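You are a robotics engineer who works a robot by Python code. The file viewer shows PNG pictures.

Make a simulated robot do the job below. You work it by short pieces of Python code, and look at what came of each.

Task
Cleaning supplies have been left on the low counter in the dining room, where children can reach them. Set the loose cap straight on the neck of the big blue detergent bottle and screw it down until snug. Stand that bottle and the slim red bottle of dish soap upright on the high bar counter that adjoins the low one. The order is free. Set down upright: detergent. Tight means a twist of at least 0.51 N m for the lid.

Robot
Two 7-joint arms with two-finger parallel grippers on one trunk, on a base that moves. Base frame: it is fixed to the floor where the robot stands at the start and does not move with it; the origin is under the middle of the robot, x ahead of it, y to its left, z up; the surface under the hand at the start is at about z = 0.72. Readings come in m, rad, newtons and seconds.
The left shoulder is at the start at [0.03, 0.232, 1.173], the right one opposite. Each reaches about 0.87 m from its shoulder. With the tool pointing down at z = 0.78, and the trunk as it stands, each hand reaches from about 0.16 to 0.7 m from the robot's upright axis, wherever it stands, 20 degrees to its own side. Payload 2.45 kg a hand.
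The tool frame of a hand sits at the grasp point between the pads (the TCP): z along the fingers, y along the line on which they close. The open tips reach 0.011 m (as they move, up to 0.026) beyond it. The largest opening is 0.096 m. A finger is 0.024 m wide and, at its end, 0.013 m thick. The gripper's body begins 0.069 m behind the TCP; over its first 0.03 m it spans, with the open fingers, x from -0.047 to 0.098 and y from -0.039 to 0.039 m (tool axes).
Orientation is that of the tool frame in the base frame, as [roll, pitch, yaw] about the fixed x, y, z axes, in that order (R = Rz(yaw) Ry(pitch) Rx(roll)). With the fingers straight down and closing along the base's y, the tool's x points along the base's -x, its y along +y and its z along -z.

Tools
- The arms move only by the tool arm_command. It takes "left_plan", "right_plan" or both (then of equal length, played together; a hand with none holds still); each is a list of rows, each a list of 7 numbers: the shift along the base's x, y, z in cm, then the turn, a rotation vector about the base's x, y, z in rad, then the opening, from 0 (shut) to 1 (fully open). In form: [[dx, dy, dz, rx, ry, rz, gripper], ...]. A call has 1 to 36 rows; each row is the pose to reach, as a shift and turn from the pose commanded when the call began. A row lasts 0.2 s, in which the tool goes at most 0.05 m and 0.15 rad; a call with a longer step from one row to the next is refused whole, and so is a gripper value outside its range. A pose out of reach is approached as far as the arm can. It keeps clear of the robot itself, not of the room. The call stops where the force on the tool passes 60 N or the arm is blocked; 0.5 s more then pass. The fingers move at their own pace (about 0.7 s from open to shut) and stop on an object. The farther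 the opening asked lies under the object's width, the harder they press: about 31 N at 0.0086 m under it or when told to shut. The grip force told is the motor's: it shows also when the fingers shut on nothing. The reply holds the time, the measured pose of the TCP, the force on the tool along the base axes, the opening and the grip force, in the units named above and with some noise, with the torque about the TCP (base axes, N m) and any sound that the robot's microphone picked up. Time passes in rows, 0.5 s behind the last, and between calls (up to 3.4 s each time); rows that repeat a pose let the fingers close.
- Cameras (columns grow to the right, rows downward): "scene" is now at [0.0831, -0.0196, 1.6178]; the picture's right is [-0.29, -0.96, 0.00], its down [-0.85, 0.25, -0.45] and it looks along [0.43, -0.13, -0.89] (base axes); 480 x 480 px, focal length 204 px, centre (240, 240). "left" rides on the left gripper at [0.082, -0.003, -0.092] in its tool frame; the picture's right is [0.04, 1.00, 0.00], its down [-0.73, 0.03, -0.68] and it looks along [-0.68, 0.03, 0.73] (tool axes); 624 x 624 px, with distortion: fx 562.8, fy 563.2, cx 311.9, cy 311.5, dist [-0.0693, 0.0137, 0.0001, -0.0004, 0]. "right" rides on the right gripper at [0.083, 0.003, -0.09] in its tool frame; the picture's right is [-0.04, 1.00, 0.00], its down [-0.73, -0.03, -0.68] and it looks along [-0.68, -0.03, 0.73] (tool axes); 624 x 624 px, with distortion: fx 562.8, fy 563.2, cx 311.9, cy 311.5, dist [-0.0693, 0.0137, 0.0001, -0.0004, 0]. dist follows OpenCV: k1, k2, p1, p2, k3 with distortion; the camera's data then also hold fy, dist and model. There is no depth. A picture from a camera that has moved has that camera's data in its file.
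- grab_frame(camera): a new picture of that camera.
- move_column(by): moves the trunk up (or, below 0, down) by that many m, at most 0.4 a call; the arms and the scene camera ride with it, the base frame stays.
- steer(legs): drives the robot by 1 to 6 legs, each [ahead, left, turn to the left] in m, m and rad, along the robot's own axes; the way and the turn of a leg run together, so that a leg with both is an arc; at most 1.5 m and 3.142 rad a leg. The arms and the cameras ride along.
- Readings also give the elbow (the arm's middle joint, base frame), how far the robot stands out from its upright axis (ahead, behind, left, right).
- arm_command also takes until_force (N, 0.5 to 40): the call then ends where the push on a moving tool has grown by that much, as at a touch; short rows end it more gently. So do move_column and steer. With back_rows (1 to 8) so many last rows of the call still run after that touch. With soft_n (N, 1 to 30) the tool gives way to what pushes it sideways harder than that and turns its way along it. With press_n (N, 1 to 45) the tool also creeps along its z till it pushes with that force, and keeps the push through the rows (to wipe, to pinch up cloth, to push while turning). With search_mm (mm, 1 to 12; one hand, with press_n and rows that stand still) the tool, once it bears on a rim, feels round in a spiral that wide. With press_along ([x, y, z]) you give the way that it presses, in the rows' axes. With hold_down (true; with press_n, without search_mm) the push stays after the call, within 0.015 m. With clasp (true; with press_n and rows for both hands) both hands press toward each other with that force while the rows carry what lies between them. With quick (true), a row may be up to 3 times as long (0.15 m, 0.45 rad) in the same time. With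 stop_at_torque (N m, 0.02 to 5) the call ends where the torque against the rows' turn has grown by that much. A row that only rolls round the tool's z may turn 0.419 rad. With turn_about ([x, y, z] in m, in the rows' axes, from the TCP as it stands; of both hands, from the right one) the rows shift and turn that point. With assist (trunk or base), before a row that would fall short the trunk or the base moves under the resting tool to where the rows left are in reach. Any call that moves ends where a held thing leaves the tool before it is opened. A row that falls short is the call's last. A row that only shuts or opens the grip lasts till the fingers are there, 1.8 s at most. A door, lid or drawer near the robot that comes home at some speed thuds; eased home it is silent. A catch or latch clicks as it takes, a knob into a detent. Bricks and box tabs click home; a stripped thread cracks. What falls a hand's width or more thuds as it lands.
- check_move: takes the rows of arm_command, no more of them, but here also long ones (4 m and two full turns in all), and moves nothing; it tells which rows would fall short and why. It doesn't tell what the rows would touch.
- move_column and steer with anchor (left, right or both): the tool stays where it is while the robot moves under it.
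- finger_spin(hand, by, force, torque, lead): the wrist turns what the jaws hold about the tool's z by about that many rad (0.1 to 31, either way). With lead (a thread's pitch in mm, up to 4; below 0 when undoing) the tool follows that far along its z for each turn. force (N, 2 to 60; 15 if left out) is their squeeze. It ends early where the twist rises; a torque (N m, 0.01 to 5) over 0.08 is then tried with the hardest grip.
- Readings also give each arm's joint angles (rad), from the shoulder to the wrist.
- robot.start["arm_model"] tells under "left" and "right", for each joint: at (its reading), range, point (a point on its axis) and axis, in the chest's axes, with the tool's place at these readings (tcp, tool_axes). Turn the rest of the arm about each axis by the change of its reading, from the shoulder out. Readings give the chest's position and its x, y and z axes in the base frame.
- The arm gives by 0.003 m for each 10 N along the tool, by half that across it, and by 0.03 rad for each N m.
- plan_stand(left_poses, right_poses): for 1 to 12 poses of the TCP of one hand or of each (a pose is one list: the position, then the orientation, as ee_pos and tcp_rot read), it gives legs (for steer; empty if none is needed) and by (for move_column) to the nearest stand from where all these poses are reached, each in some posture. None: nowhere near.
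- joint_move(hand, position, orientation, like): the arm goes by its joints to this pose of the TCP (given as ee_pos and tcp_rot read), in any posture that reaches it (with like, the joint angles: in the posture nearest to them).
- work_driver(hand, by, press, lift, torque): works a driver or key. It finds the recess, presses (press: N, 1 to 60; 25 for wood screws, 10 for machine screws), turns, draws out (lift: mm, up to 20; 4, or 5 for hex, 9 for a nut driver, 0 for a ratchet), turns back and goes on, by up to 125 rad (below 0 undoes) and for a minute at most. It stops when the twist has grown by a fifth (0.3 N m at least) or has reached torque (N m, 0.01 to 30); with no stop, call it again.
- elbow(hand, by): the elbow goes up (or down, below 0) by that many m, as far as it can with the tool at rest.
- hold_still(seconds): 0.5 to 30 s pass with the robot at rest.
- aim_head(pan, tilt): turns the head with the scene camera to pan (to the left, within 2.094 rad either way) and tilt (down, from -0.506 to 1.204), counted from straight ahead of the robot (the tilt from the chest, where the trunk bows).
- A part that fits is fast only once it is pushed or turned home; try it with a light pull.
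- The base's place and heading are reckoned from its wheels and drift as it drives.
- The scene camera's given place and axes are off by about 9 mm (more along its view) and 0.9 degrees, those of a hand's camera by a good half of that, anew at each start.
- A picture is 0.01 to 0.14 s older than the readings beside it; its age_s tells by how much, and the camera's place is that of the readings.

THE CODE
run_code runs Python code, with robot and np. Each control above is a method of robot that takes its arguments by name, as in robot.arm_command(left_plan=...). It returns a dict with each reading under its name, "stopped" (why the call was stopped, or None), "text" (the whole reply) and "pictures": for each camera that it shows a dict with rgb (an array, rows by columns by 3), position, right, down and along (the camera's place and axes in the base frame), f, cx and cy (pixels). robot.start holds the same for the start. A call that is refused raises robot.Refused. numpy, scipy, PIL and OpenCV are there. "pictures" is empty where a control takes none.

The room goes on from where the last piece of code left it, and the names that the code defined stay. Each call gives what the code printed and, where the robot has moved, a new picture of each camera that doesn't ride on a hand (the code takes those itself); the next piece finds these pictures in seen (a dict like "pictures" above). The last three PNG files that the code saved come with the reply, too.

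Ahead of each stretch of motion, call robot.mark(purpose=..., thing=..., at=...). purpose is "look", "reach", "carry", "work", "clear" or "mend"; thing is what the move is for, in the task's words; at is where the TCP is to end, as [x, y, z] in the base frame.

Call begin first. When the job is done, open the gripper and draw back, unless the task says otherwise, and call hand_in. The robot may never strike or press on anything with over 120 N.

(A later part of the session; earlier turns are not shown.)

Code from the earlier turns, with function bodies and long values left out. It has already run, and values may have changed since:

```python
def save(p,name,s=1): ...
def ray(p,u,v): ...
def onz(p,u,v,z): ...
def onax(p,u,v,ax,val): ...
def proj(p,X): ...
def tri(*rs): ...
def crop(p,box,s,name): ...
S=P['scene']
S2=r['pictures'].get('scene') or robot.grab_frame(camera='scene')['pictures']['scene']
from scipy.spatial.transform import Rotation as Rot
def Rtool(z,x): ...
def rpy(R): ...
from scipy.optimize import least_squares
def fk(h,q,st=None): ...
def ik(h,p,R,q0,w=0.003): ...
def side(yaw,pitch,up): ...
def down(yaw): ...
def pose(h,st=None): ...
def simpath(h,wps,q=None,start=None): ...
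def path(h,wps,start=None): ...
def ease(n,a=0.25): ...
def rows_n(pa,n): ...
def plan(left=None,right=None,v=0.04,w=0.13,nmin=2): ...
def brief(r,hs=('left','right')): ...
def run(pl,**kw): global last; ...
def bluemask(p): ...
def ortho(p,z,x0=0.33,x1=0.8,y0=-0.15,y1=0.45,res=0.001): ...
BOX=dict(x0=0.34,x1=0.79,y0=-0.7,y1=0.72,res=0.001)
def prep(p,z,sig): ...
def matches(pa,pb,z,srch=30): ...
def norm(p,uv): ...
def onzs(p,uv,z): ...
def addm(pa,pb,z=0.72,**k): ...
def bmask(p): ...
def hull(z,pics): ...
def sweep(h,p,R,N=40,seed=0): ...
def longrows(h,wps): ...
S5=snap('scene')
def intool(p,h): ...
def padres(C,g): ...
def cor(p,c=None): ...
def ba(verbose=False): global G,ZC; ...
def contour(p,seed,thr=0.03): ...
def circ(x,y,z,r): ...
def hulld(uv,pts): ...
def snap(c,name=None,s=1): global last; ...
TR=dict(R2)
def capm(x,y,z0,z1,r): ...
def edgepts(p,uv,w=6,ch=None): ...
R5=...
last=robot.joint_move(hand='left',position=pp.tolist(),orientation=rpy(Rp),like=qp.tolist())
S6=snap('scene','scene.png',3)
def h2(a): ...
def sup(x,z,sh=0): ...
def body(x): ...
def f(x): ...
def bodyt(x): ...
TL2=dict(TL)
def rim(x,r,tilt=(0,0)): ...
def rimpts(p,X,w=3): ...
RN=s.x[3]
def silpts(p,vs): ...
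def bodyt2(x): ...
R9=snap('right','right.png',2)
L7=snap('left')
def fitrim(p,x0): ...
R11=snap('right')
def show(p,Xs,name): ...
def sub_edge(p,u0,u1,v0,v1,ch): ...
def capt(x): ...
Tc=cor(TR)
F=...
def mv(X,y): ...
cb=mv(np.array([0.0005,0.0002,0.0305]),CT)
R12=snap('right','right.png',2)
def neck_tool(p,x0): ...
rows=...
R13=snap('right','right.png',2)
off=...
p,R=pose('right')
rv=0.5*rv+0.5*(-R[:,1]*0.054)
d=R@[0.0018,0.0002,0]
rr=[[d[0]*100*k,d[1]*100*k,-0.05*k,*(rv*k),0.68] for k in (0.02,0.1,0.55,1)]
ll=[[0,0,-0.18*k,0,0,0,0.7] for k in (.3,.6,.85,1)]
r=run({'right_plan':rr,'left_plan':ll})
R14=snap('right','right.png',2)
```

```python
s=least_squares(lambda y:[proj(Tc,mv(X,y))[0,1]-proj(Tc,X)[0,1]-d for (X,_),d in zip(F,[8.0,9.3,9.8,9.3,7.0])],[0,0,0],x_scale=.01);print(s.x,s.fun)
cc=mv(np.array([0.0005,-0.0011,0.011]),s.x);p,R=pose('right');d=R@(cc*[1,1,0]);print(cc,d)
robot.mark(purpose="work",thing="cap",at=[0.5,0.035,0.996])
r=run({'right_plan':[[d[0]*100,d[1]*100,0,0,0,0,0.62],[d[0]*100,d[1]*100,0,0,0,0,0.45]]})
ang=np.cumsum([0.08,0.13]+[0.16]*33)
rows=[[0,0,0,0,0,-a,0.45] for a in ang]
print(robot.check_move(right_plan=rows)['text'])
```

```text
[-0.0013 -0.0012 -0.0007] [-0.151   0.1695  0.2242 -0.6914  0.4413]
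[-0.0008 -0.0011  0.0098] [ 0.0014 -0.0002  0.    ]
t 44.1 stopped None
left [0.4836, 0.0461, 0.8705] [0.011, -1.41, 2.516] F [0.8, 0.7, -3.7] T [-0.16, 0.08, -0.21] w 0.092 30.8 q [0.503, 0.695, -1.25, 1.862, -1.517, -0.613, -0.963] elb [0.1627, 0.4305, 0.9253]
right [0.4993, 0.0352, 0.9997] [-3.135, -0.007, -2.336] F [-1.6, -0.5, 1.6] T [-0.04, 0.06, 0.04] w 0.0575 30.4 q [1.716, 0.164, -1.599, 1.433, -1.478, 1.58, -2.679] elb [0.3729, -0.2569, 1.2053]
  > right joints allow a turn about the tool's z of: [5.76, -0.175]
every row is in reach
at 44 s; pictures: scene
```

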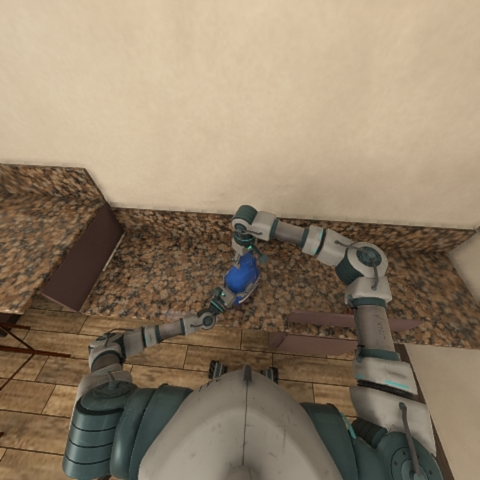

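```python
ang=np.cumsum([0.1]+[0.149]*35)
r=run({'right_plan':[[0,0,0,0,0,-a,0.45] for a in ang]},press_n=7,stop_at_torque=0.35)
R15=snap('right','right.png',1)
```

```text
t 50.9 stopped stopped in row 32 (right hand): the torque grew by the amount asked; the commanded pose is now the measured one
left [0.4836, 0.0457, 0.8704] [0.009, -1.408, 2.527] F [-0.6, -0.3, -6.9] T [-0.09, 0.06, 0.41] w 0.092 30.9 q [0.496, 0.689, -1.244, 1.864, -1.506, -0.621, -0.979] elb [0.1634, 0.4263, 0.9237]
right [0.5003, 0.0338, 0.9964] [-3.129, -0.007, -0.476] F [-1.8, 0.6, 1.6] T [-0.02, 0.01, -0.53] w 0.0575 30.9 q [1.799, 0.169, -1.719, 1.449, -1.388, 1.464, 1.737] elb [0.368, -0.2607, 1.231]
  > right joints allow a turn about the tool's z of: [1.745, -4.712]
  > stopped in row 32 (right hand): the torque grew by the amount asked; the commanded pose is now the measured one
at 51 s; pictures: scene, right.png
```

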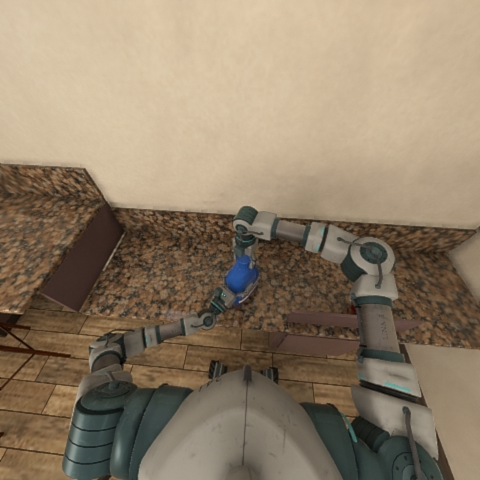

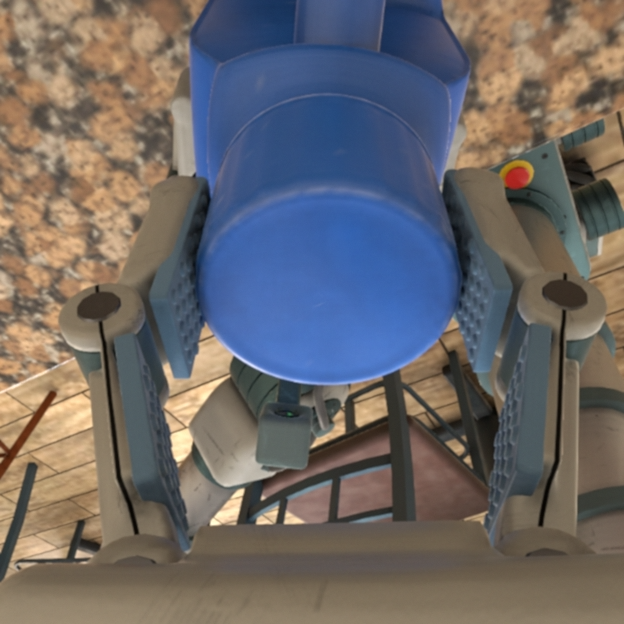

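```python
r=run({'right_plan':[[0,0,-0.005*k,0,0,-0.025*k,0.45] for k in range(1,6)]},stop_at_torque=1.4)
R16=snap('right','right.png',1)
```

```text
t 52.1 stopped None
left [0.4834, 0.0462, 0.871] [0.016, -1.411, 2.491] F [1.2, 2.8, -13.1] T [-0.03, 0.23, -0.58] w 0.092 30.7 q [0.513, 0.703, -1.255, 1.861, -1.538, -0.599, -0.93] elb [0.1638, 0.4336, 0.9269]
right [0.5008, 0.0338, 0.9964] [-3.131, -0.005, -0.56] F [-1.8, -1.8, 2.7] T [0.05, 0.01, 0.69] w 0.0575 30.6 q [1.801, 0.169, -1.721, 1.45, -1.386, 1.464, 1.819] elb [0.3685, -0.2583, 1.2311]
  > right joints allow a turn about the tool's z of: [1.222, -4.712]
at 52 s; pictures: scene, right.png
```

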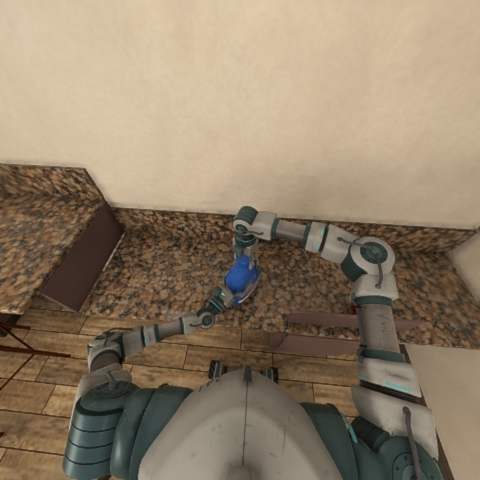

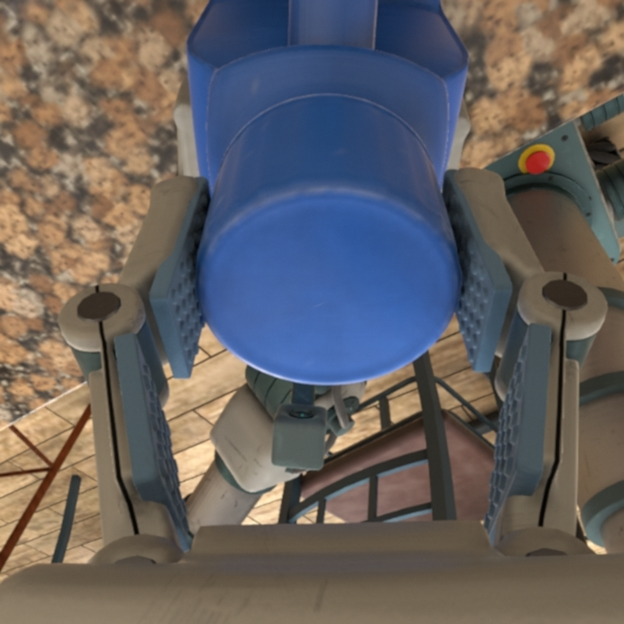

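```python
def h3(a): return np.array(a,float)/3-1/3
c6=cor(S6);c2=cor(S2);c0=cor(S)
print('panel foot',onz(c6,*h3([232,933]),ZC),onz(c6,*h3([372,700]),ZC),onz(c2,*h3([601,826]),ZC), onz(cor(R5),*h2([1200,1003]),ZC))
yb=0.75
for uv in [(125,882),(70,932),(68,941),(120,868),(255,507),(312,603)]: print(uv,onax(c6,*h3(uv),1,yb))
print('S2',onax(c2,140+265/7-.5,160+640/7-.5,1,yb),onax(c2,140+370/7-.5,160+605/7-.5,1,yb))
BOX0=dict(BOX)
for z in (0.96,0.98,1.0,1.02):
    a,b=[ortho(c,z,0.28,0.5,0.82,1.0,0.002).mean(2) for c in (c6,c2)];ok=(a>5)&(b>5);print(z,np.corrcoef(a[ok],b[ok])[0,1])
crop(S6,(0,150,140,330),7,'a.png')
crop(S5,(340,275,400,325),18,'b.png')
crop(S,(290,195,340,245),18,'c.png')
```

```text
panel foot [0.3267 0.7657 0.7196] [0.7826 0.7601 0.7196] [0.323  0.7497 0.7196] [0.6019 0.7607 0.7196]
(125, 882) [0.3157 0.75   0.9365]
(70, 932) [0.2489 0.75   0.9556]
(68, 941) [0.2405 0.75   0.9508]
(120, 868) [0.326  0.75   0.9536]
(255, 507) [0.8002 0.75   1.1314]
(312, 603) [0.7867 0.75   0.9635]
S2 [0.243  0.75   0.9674] [0.3178 0.75   0.953 ]
0.96 0.8644172062602692
0.98 0.8191422635257908
1.0 0.7202361596141569
1.02 0.5828508247939136
at 52 s; pictures: a.png, b.png, c.png
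```

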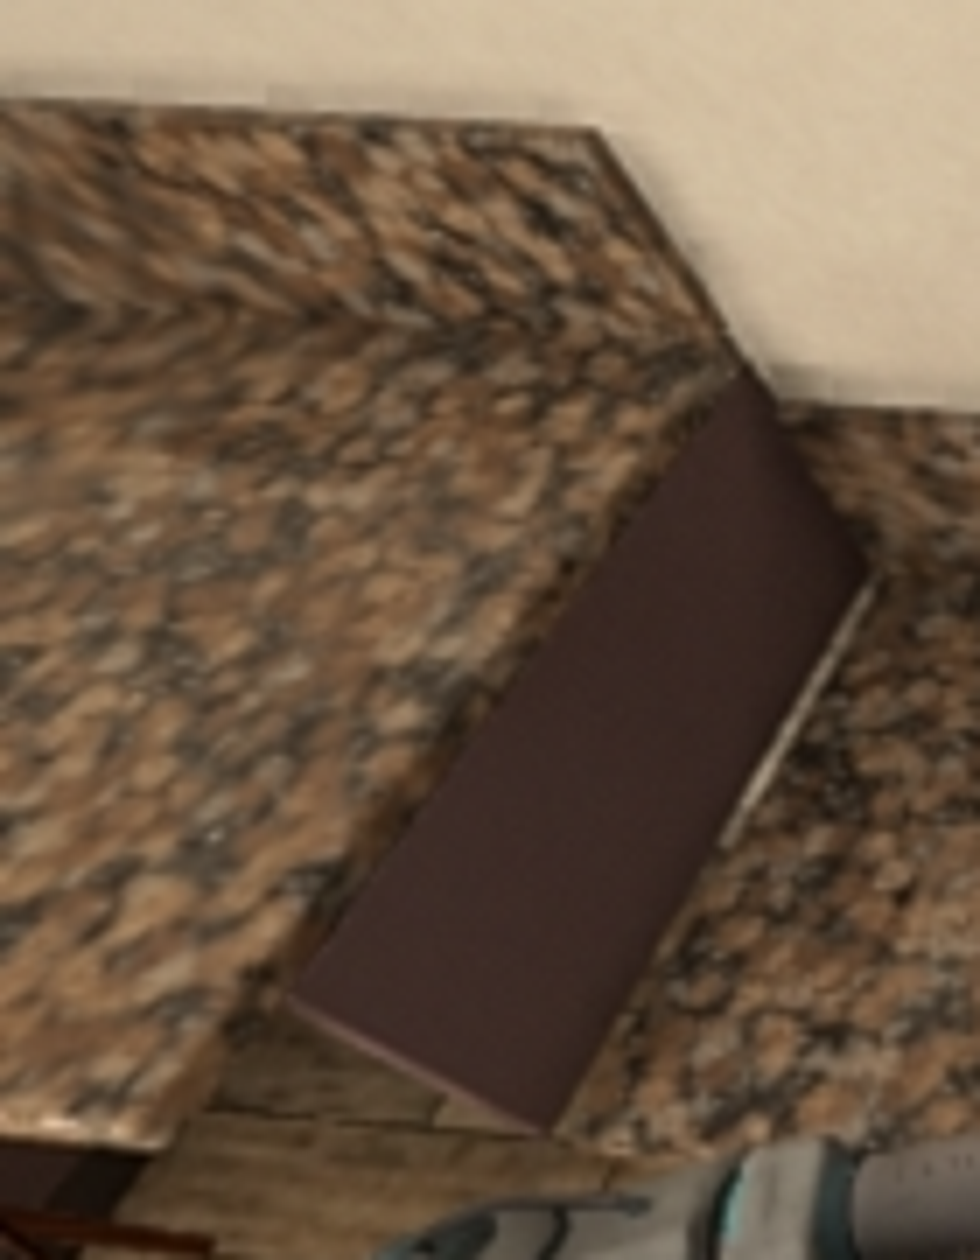

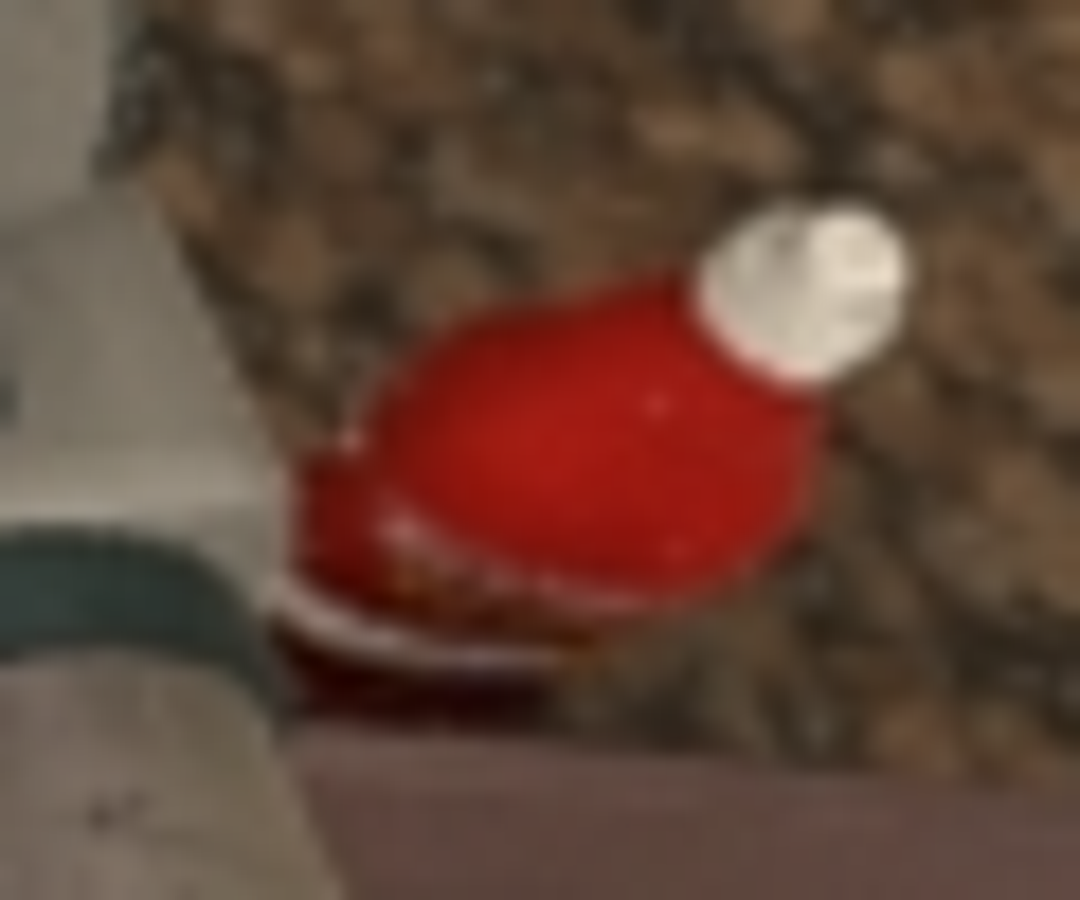

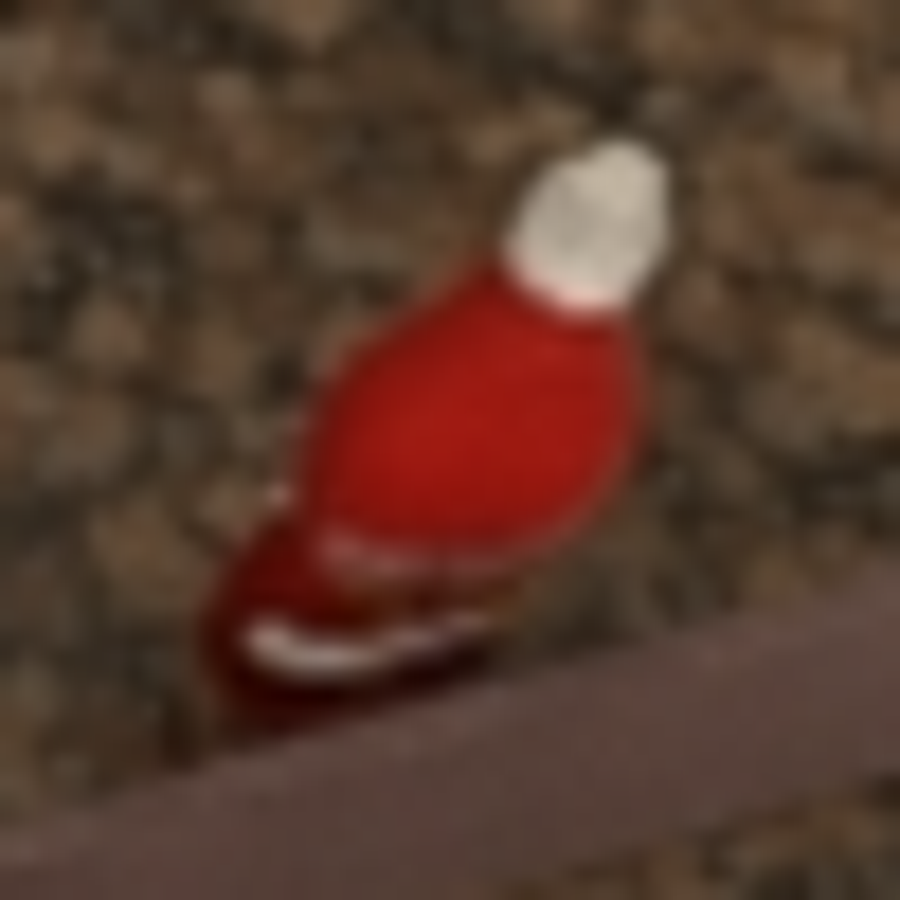

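```python
c5_=cor(S5)
print([onz(c5_,340+860/18-.5,275+255/18-.5,z) for z in (0.92,0.94,0.96,0.98)],onz(c0,290+340/18,195+660/18,0.735))
print('chair',[onz(c6,*h3([868,940]),z) for z in (0.85,0.9,0.95)])
robot.mark(purpose="clear",thing="cap",at=[0.5,0.03,1.06])
r=run({'right_plan':[[0,0,0,0,0,0,0.85]]})
R17=snap('right')
p,R=pose('right');y0=np.degrees(last['right_tcp_rot'][2])-180;print(y0)
pl=plan(right=[(p+[0,-0.002,0.06],down(y0+12)),([0.485,-0.10,1.095],down(y0+55)),([0.455,-0.36,1.08],down(-90))],w=0.147)
print(len(pl['right_plan']),robot.check_move(**pl)['text'])
robot.mark(purpose="reach",thing="slim red bottle of dish soap",at=[0.45,-0.5,0.95])
r=run(pl)
R18=snap('right','right.png',2);S10=snap('scene');crop(S10,(205,220,285,310),10,'a.png')
```

```text
[array([ 0.4677, -0.5087,  0.92  ]), array([ 0.4572, -0.4941,  0.94  ]), array([ 0.4467, -0.4795,  0.96  ]), array([ 0.4361, -0.465 ,  0.98  ])] [ 0.4445 -0.4875  0.735 ]
chair [array([ 0.3637, -0.1525,  0.85  ]), array([ 0.3462, -0.1422,  0.9   ]), array([ 0.3287, -0.1319,  0.95  ])]
t 52.9 stopped None
left [0.4832, 0.046, 0.8709] [0.009, -1.409, 2.517] F [-0.5, 0.1, -10.2] T [0.04, 0.22, -0.06] w 0.092 30.8 q [0.503, 0.696, -1.25, 1.864, -1.518, -0.611, -0.96] elb [0.1634, 0.429, 0.9236]
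right [0.5025, 0.0344, 0.9966] [-3.132, -0.002, -0.587] F [0.2, 0.1, 0.8] T [-0.01, 0.0, 0.0] w 0.0811 0.0 q [1.801, 0.166, -1.724, 1.445, -1.384, 1.464, 1.843] elb [0.3685, -0.2583, 1.2311]
  > left_mean force: [0.19, 0.75, -11.69]
  > right_mean force: [-0.33, -0.35, 0.54]
  > right joints allow a turn about the tool's z of: [1.222, -4.712]
-213.63262257417932
19 every row is in reach
t 57.7 stopped None
left [0.484, 0.046, 0.87] [-0.018, -1.411, 2.542] F [-1.4, 1.7, -11.2] T [0.02, 0.17, 0.05] w 0.092 31.2 q [0.503, 0.696, -1.25, 1.861, -1.522, -0.611, -0.958] elb [0.1643, 0.4318, 0.9266]
right [0.454, -0.3599, 1.0794] [-3.136, -0.006, 1.571] F [0.7, -0.6, -0.2] T [0.01, 0.02, -0.04] w 0.0811 0.1 q [1.829, 1.15, -1.496, 1.822, -1.412, 1.805, -0.874] elb [0.1952, -0.5349, 1.2103]
  > right joints allow a turn about the tool's z of: [3.84, -2.094]
at 58 s; pictures: scene, right.png, a.png
```

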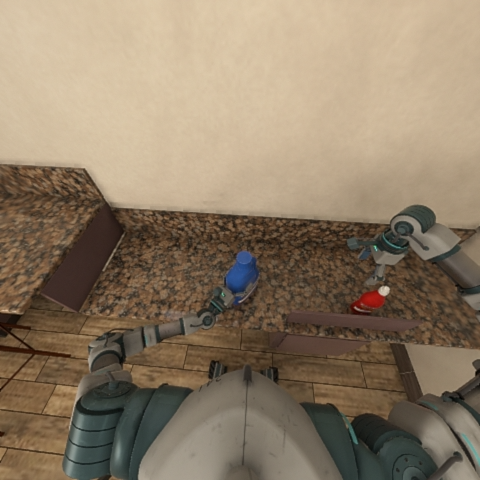

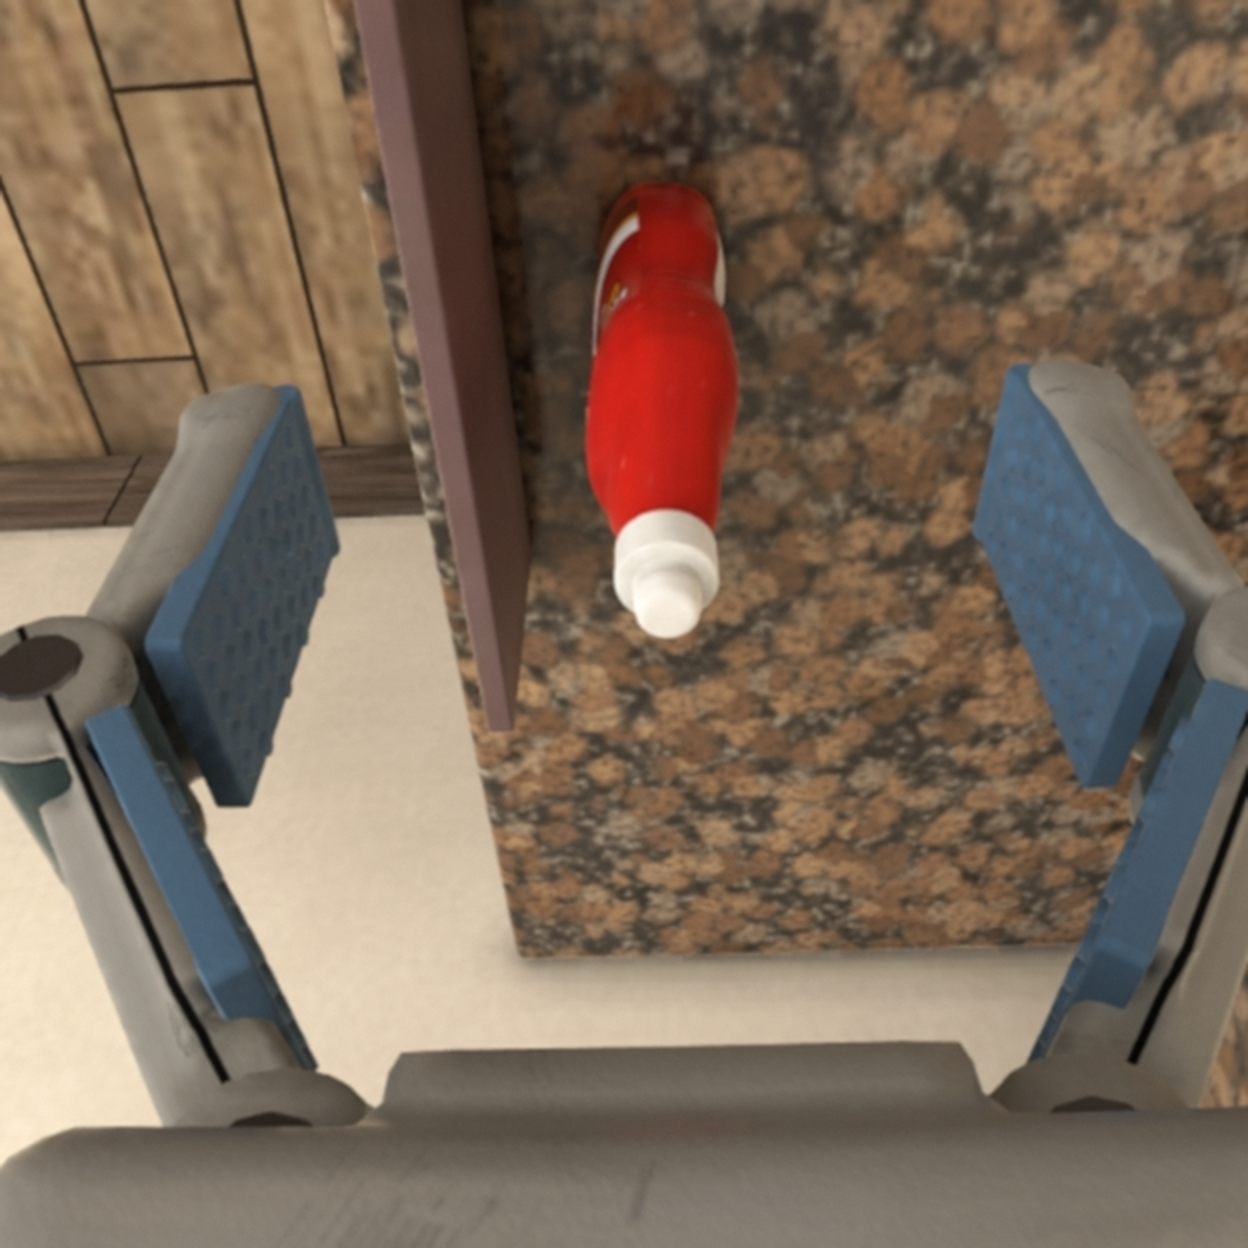

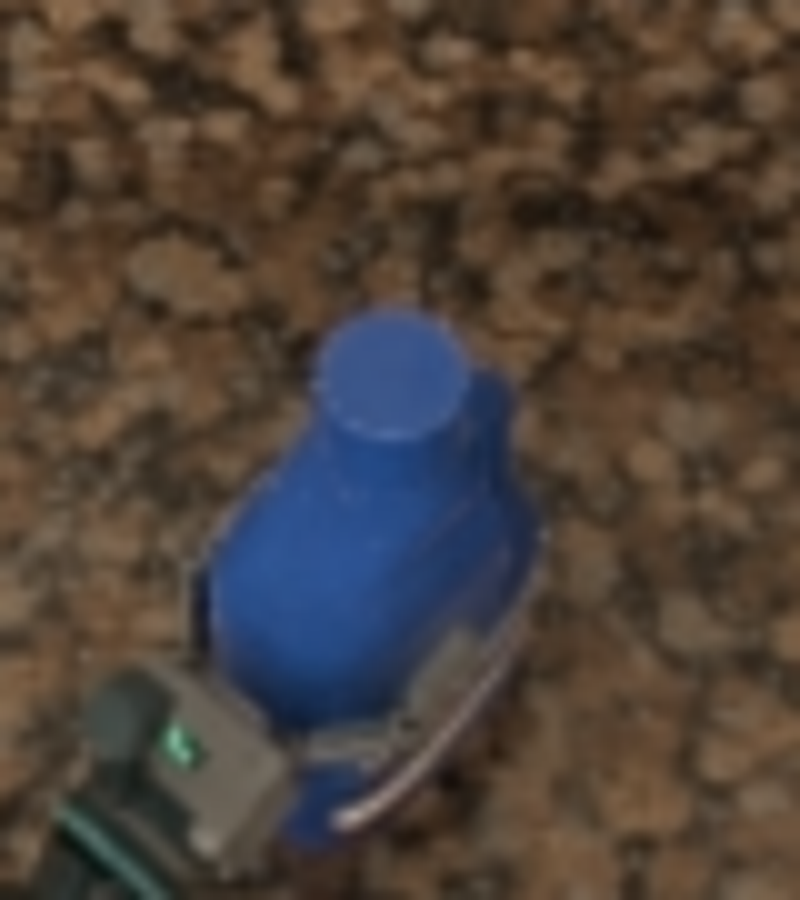

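```python
c18=cor(R18)
RT,e=tri(ray(c18,*h2([667,611])),ray(c5_,340+858/18-.5,275+258/18-.5),ray(c0,290+625/18-.5,195+180/18-.5));print('red top',RT,e)
for n,(ul,ur,v) in dict(tip=(636,698,611),collartop=(615,719,578),collarbot=(616,716,548),body=(588,738,405),waist=(596,722,305),low=(599,727,265)).items():
    a=onax(c18,*h2([ul,v]),1,RT[1]);b=onax(c18,*h2([ur,v]),1,RT[1]);print(n,(a+b)/2,np.linalg.norm(a-b))
print('base near',onz(c18,*h2([662,183]),ZC+.003))
print('chair top far end',tri(ray(c18,*h2([513,730])),ray(c0,*h3([1053,677]))))
p,R=pose('left');pt=np.degrees(np.arcsin(-R[2,2]));print(pt)
LW=[([0.495,0.075,0.94],side(-30,pt,True)),([0.58,0.44,1.16],side(14,pt,True)),([0.555,0.76,1.18],side(42,pt,True)),([0.53,0.875,1.155],side(50,pt,True))]
pl=plan(left=LW,right=[([RT[0],RT[1],1.025],down(-92),0.6)],v=0.04)
print(len(pl['left_plan']),robot.check_move(**pl)['text'])
simpath('left',LW)
```

```text
red top [ 0.4572 -0.4941  0.9397] [0.00036319361645297774, 0.0005465571543025504, 0.0002801875160474571]
tip [ 0.4573 -0.4941  0.9403] 0.0174465567872052
collartop [ 0.4576 -0.4941  0.9259] 0.030249879562065558
collarbot [ 0.4577 -0.4941  0.912 ] 0.03000675090113261
body [ 0.4587 -0.4941  0.8311] 0.05310637105387956
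waist [ 0.459  -0.4941  0.7544] 0.051126971413344366
low [ 0.4615 -0.4941  0.7172] 0.05515668726142063
base near [ 0.4615 -0.4563  0.7226]
chair top far end (array([ 0.3863, -0.6424,  0.8344]), [0.011929937096575109, 0.011929937096575274])
-9.154159179583079
34 every row is in reach
[0.495 0.075 0.94 ] q [ 0.55  0.78 -1.19  2.05 -1.17 -0.65 -1.25] err 0.0000 elbow [0.17 0.45 0.95] wrist [0.32 0.18 0.91]
[0.58 0.44 1.16] q [ 0.86  1.35 -0.87  2.07 -0.33 -0.91 -1.49] err 0.0000 elbow [0.11 0.56 1.12] wrist [0.38 0.39 1.13]
[0.555 0.76  1.18 ] q [ 0.89  1.46 -0.83  1.42 -0.33 -0.68 -1.38] err 0.0000 elbow [0.09 0.57 1.15] wrist [0.4  0.62 1.15]
[0.53  0.875 1.155] q [ 0.93  1.33 -0.79  0.97 -0.53 -0.47 -1.26] err 0.0000 elbow [0.12 0.56 1.13] wrist [0.4  0.72 1.12]
at 58 s; pictures: scene
```

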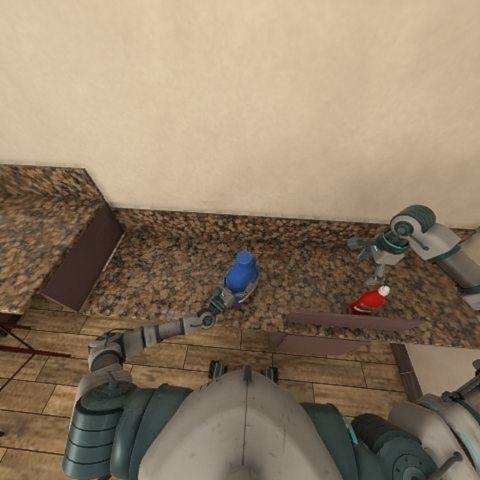

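```python
L9=snap('left')
pl=plan(left=LW,v=0.04)
robot.mark(purpose="carry",thing="big blue detergent bottle",at=[0.53,0.875,1.116])
r=run(pl)
L10=snap('left','left.png');S11=snap('scene');crop(S11,(0,100,160,330),6,'a.png')
for L in (L7,L9,L10):
    c=silpts(L,range(480,590,10))
    s2=least_squares(lambda x:hulld(proj(cor(TL2),bodyt2(x)),c),[0,0,0.1],x_scale=.01,loss='soft_l1');print(s2.x,np.median(abs(s2.fun)),silpts(L,[20,60]).ravel())
p,R=pose('left');print(np.degrees(np.arcsin(-R[2,2])),R[2,1])
```

```text
t 65.1 stopped None
left [0.5319, 0.8788, 1.1508] [0.077, -1.421, -2.351] F [-0.4, 0.0, -17.0] T [-0.21, 0.2, -0.01] w 0.092 31.0 q [0.911, 1.36, -0.777, 1.011, -0.485, -0.485, -1.283] elb [0.1116, 0.5628, 1.1289]
right [0.4535, -0.3559, 1.0807] [-3.136, -0.005, 1.571] F [0.2, 0.7, 0.0] T [0.0, -0.01, 0.02] w 0.0811 0.0 q [1.829, 1.157, -1.496, 1.819, -1.412, 1.805, -0.885] elb [0.1927, -0.5327, 1.2133]
  > left joints allow a turn about the tool's z of: [1.92, -6.283]
[ 0.0022 -0.0002  0.1213] 0.5364356363660931 [42.5 20.  19.5 60. ]
[ 0.0023 -0.0002  0.1251] 0.47997545775065475 [41.5 20.  20.5 60. ]
[ 0.0028 -0.0005  0.1868] 1.6115017308733854 [34.5 20.  18.5 60. ]
-8.557075401596336 0.011479877342575773
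at 65 s; pictures: scene, left.png, a.png
```

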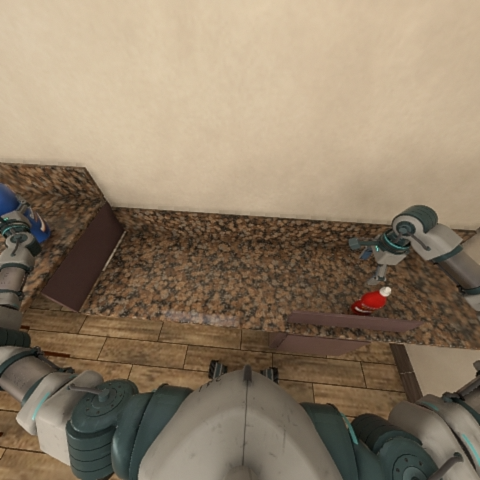

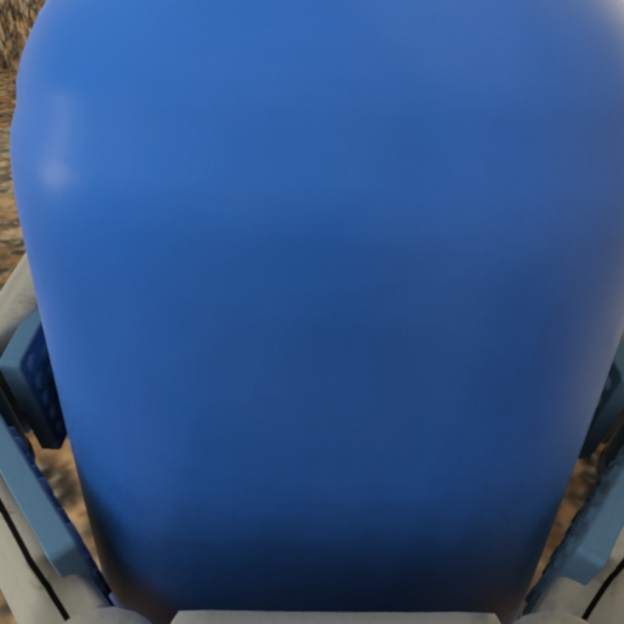

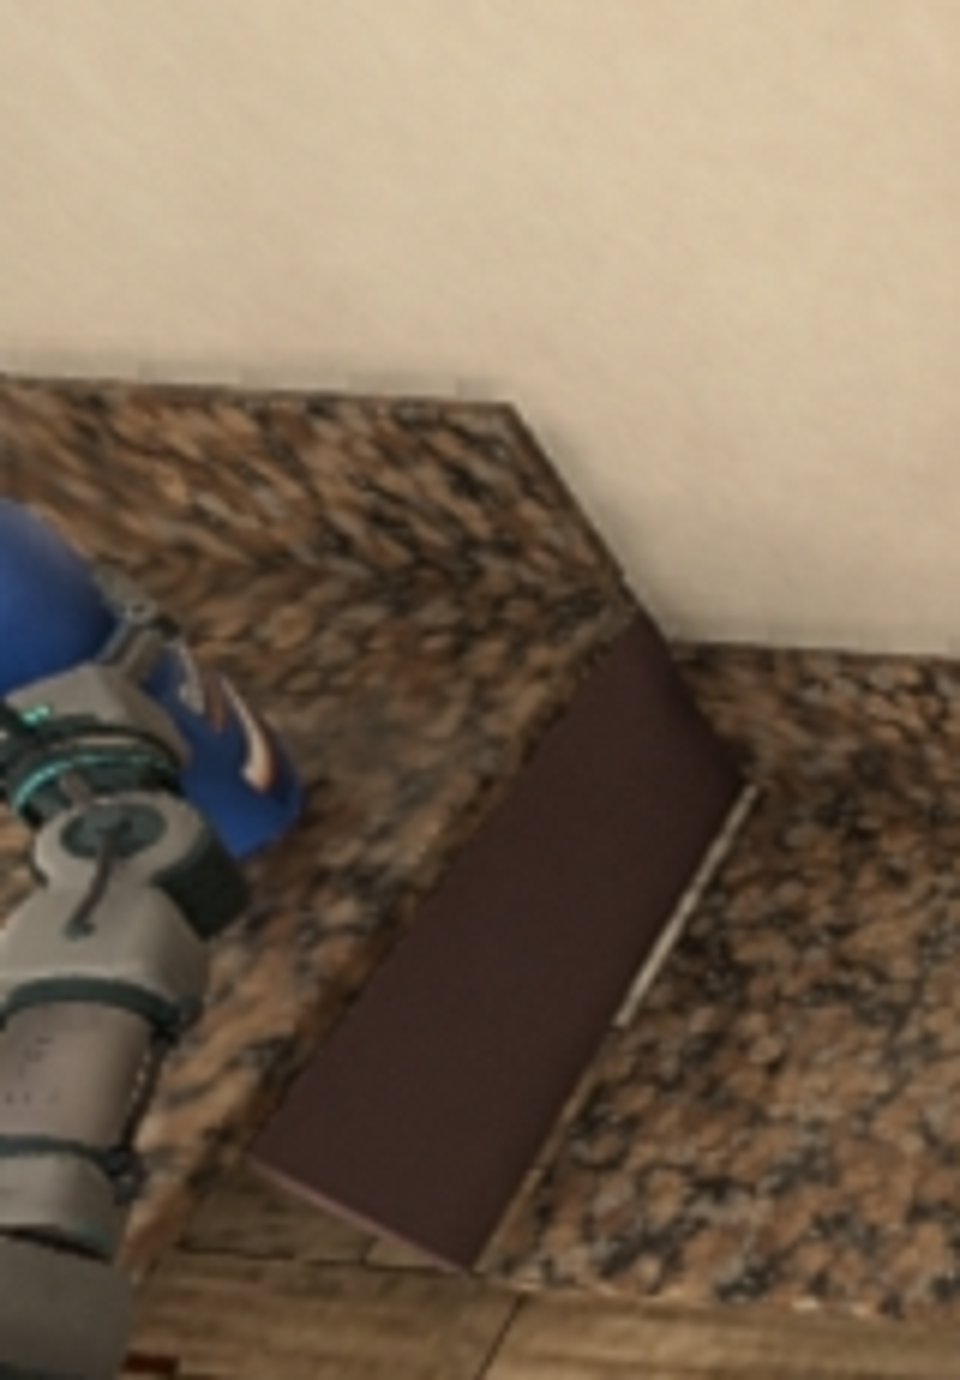

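```python
p,R=pose('left');yl=np.arctan2(R[1,2],R[0,2]);axb=np.array([np.cos(yl),np.sin(yl),0]);latb=np.array([-axb[1],axb[0],0])
rv=-0.068*latb+0.010*axb
zs=[0.4,0.8,1.2,1.6,2.0]+[2.25+0.25*i for i in range(14)]
rows=[[0,0,-z,*(rv*min(1,z/2.5)),0.7] for z in zs]
r=run({'left_plan':rows},until_force=14)
L11=snap('left','left.png')
c=silpts(L11,range(480,590,10))
s2=least_squares(lambda x:hulld(proj(cor(TL2),bodyt2(x)),c),[0,0,0.1],x_scale=.01,loss='soft_l1');print(s2.x,np.median(abs(s2.fun)))
p,R=pose('left');print(np.degrees(np.arcsin(-R[2,2])),R[2,1])
```

```text
t 68.5 stopped stopped in row 15 (left hand): the force on the tool changed by as much as was asked; the commanded pose now lies on the row's line, as far along as the tool got
left [0.5316, 0.8782, 1.1196] [0.004, -1.33, -2.278] F [0.6, 0.2, -6.6] T [-0.19, -0.09, -0.08] w 0.092 30.8 q [0.82, 1.279, -0.726, 0.906, -0.878, -0.518, -0.932] elb [0.1267, 0.5564, 1.104]
right [0.4538, -0.3571, 1.0803] [-3.136, -0.005, 1.571] F [0.0, 0.8, 0.4] T [-0.03, -0.03, 0.02] w 0.0811 0.1 q [1.829, 1.15, -1.496, 1.819, -1.412, 1.805, -0.88] elb [0.1935, -0.5337, 1.2099]
  > left joints allow a turn about the tool's z of: [2.094, -6.283]
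  > stopped in row 15 (left hand): the force on the tool changed by as much as was asked; the commanded pose now lies on the row's line, as far along as the tool got
[ 0.0027 -0.0004  0.1879] 1.7162379374280476
-13.79650069095995 0.0009539016699924296
at 68 s; pictures: scene, left.png
```

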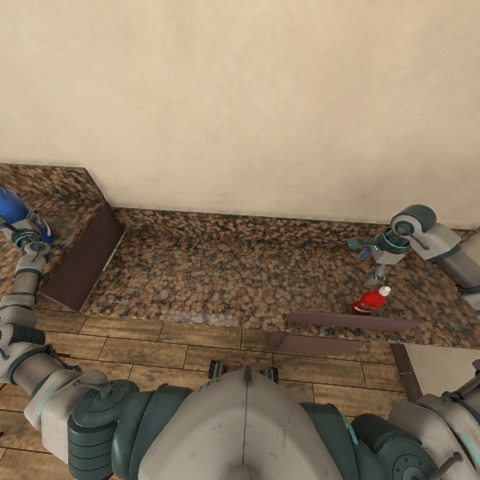

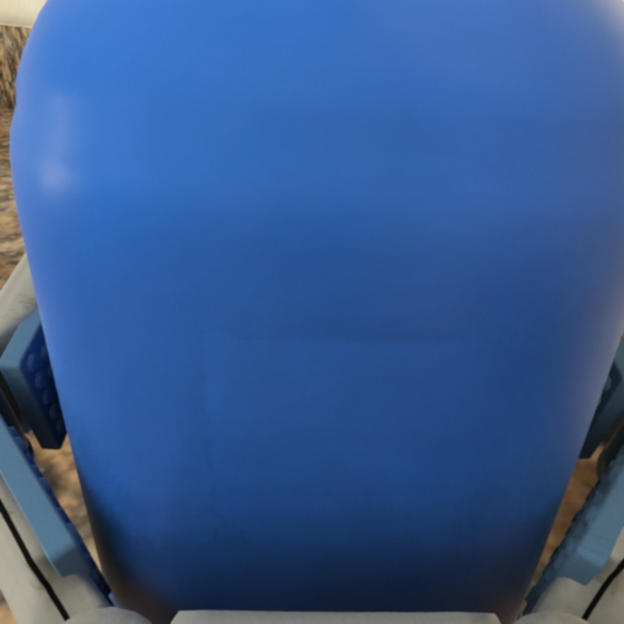

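```python
robot.mark(purpose="clear",thing="big blue detergent bottle",at=(p-0.12*axb).tolist())
r=run({'left_plan':[[0,0,-0.12,0,0,0,0.7],[0,0,-0.15,0,0,0,1.0]]})
L12=snap('left','left.png')
c=silpts(L12,range(480,590,10))
s2=least_squares(lambda x:hulld(proj(cor(TL2),bodyt2(x)),c),[0,0,0.1],x_scale=.01,loss='soft_l1');print(s2.x,np.median(abs(s2.fun)))
```

```text
t 70.2 stopped None
left [0.5313, 0.8756, 1.1187] [-0.021, -1.342, -2.251] F [0.3, 0.5, 1.0] T [0.03, 0.02, 0.0] w 0.0959 0.0 q [0.808, 1.29, -0.73, 0.923, -0.84, -0.522, -0.962] elb [0.1257, 0.5548, 1.1068]
right [0.4542, -0.3576, 1.0815] [-3.138, -0.006, 1.571] F [-0.8, -0.6, 0.3] T [-0.01, 0.01, -0.01] w 0.0811 0.1 q [1.829, 1.148, -1.496, 1.817, -1.412, 1.805, -0.878] elb [0.1946, -0.5313, 1.2108]
  > left joints allow a turn about the tool's z of: [2.094, -6.283]
[0.0049 0.0001 0.0394] 2.255728857843053
at 70 s; pictures: scene, left.png
```

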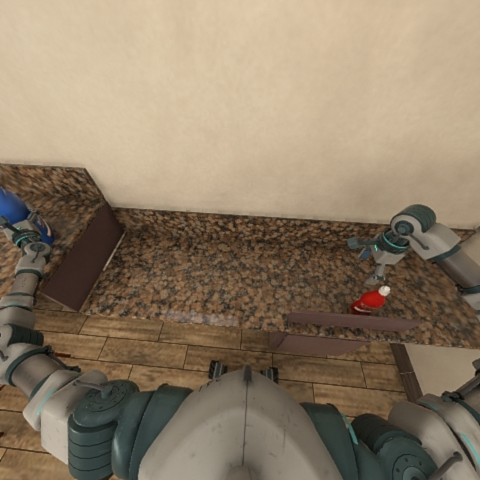

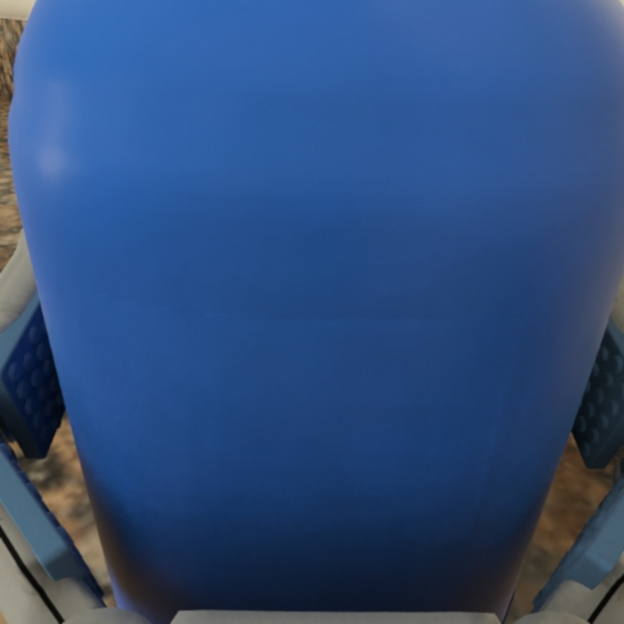

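```python
p,R=pose('left');yl=np.arctan2(R[1,2],R[0,2]);axb=np.array([np.cos(yl),np.sin(yl),0])
pl=plan(left=[(p-0.08*axb+[0,0,0.004],side(np.degrees(yl),-10,True)),(p-0.17*axb+[0,0,0.07],side(np.degrees(yl),-4,True))],right=[([RT[0],RT[1]+0.015,1.03],down(-92),0.7),([RT[0],RT[1],0.99],down(-92),0.6)],v=0.025)
print(len(pl['left_plan']),robot.check_move(**pl)['text'])
r=run(pl)
L13=snap('left','left.png');R19=snap('right','right.png',2)
```

```text
11 every row is in reach
t 73.5 stopped None
left [0.4204, 0.7448, 1.1869] [-0.08, -1.503, -2.19] F [-0.8, -0.5, 0.2] T [-0.02, -0.03, 0.01] w 0.0959 0.0 q [0.562, 1.993, -0.855, 1.887, -0.11, -0.955, -1.042] elb [-0.0109, 0.5562, 1.2865]
right [0.4562, -0.4951, 0.9887] [-3.138, -0.001, 1.536] F [0.0, -0.7, 0.4] T [-0.05, -0.01, 0.05] w 0.0587 0.0 q [1.644, 1.328, -1.534, 1.616, -1.56, 1.635, -1.248] elb [0.1412, -0.5575, 1.1783]
  > left joints allow a turn about the tool's z of: [2.967, -5.236]
  > right joints allow a turn about the tool's z of: [4.189, -1.745]
at 74 s; pictures: scene, left.png, right.png
```

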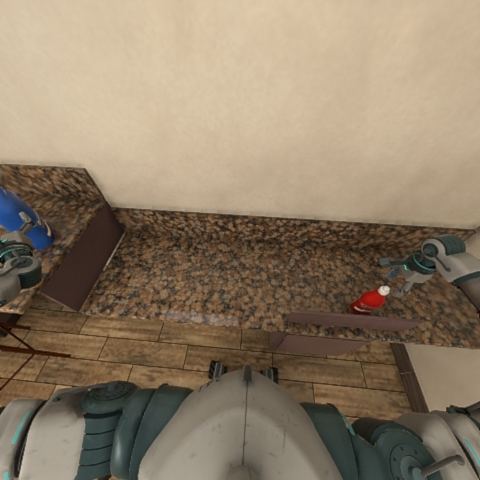

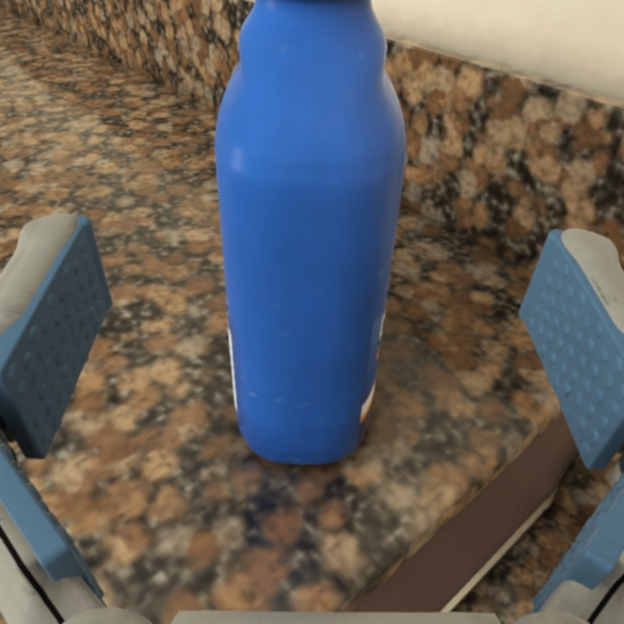

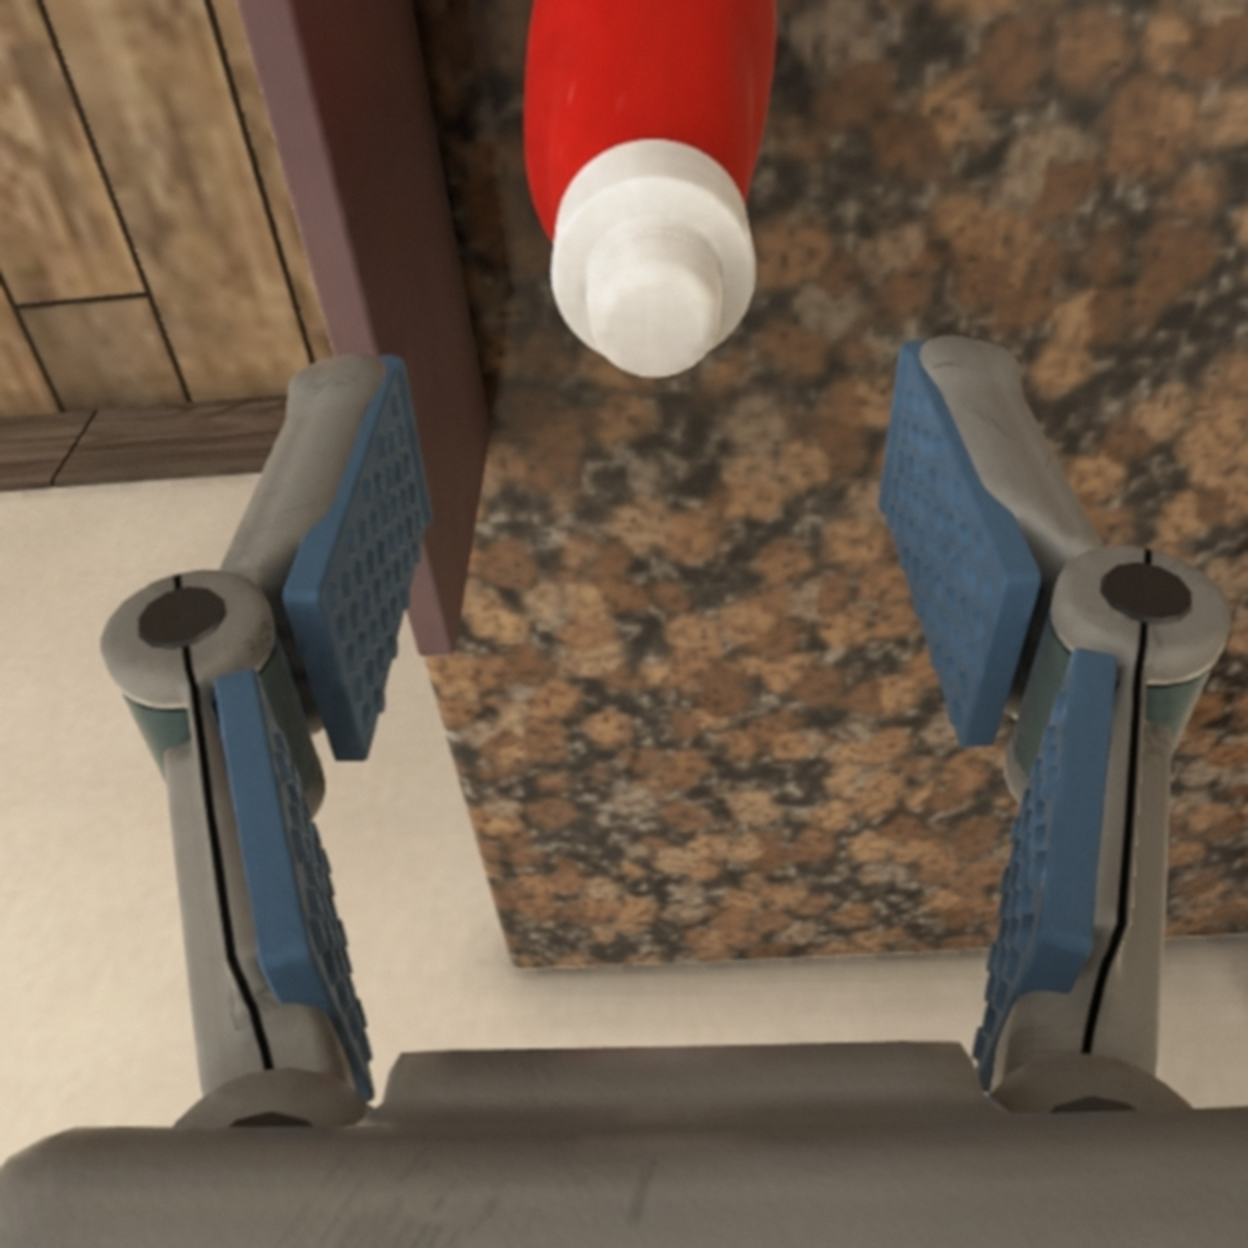

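```python
c19=cor(R19);c13=cor(L13)
print('top',tri(ray(c18,*h2([667,611])),ray(c19,*h2([655,319]))))
print('collar top',tri(ray(c18,*h2([667,581])),ray(c19,*h2([654,273]))))
print('collar near bottom',tri(ray(c18,*h2([666,509])),ray(c19,*h2([653,139]))))
print('collar near top',tri(ray(c18,*h2([666,541])),ray(c19,*h2([653,177]))))
print('chair',tri(ray(c18,*h2([513,730])),ray(c19,*h2([454,654]))))
print('blue nose',onz(c13,303,463,0.973),'bar edge',onz(c13,545,405,0.97),onz(c13,350,590,0.97))
```

```text
top (array([ 0.4569, -0.4948,  0.9396]), [0.00038391733366209503, 0.00038391733366197544])
collar top (array([ 0.4571, -0.4931,  0.9285]), [0.0004669065143601898, 0.00046690651436015473])
collar near bottom (array([ 0.4577, -0.4789,  0.9129]), [0.00015764956760878159, 0.0001576495676088855])
collar near top (array([ 0.4573, -0.479 ,  0.9277]), [9.412866747446268e-05, 9.412866747440844e-05])
chair (array([ 0.3894, -0.6549,  0.8391]), [0.001030556603575749, 0.0010305566035758798])
blue nose [0.4942 0.8338 0.973 ] bar edge [0.6573 0.7655 0.97  ] [0.4642 0.7594 0.97  ]
at 74 s; pictures: none, as the robot has not moved
```

```python
robot.mark(purpose="reach",thing="slim red bottle of dish soap",at=[0.4572,-0.4939,0.937])
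r=run(plan(right=[([0.4572,-0.4939,0.937],down(-92),0.5)],v=0.012),until_force=5)
R20=snap('right','a.png')
if r['stopped'] is None:
    r=run({'right_plan':[[0,0,0,0,0,0,0.15]]})
    R21=snap('right','right.png',2)
```

```text
t 76.2 stopped None
left [0.4203, 0.7449, 1.1868] [-0.076, -1.503, -2.194] F [0.5, 0.7, 0.4] T [-0.01, -0.01, -0.03] w 0.0959 0.1 q [0.562, 1.995, -0.853, 1.888, -0.106, -0.953, -1.044] elb [-0.0124, 0.5535, 1.2864]
right [0.4566, -0.495, 0.9368] [3.139, 0.002, 1.537] F [-0.6, 0.4, 0.0] T [-0.02, 0.01, -0.02] w 0.0467 0.1 q [1.611, 1.328, -1.637, 1.621, -1.58, 1.494, -1.243] elb [0.1413, -0.5569, 1.1682]
  > right joints allow a turn about the tool's z of: [4.189, -1.745]
t 77.2 stopped None
left [0.4203, 0.7449, 1.1868] [-0.076, -1.503, -2.194] F [0.2, -0.8, 0.0] T [-0.01, 0.02, 0.01] w 0.0959 0.0 q [0.562, 1.995, -0.853, 1.888, -0.106, -0.953, -1.044] elb [-0.0124, 0.5535, 1.2864]
right [0.4568, -0.495, 0.9364] [3.141, 0.002, 1.537] F [-0.3, 0.0, 0.3] T [0.0, -0.03, 0.0] w 0.03 31.0 q [1.609, 1.326, -1.635, 1.621, -1.58, 1.492, -1.243] elb [0.1413, -0.5569, 1.1682]
  > left_mean force: [0.02, 0.27, 0.07]
  > right_mean force: [0.06, 0.18, 0.16]
  > right joints allow a turn about the tool's z of: [4.189, -1.745]
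at 77 s; pictures: scene, a.png, right.png
```

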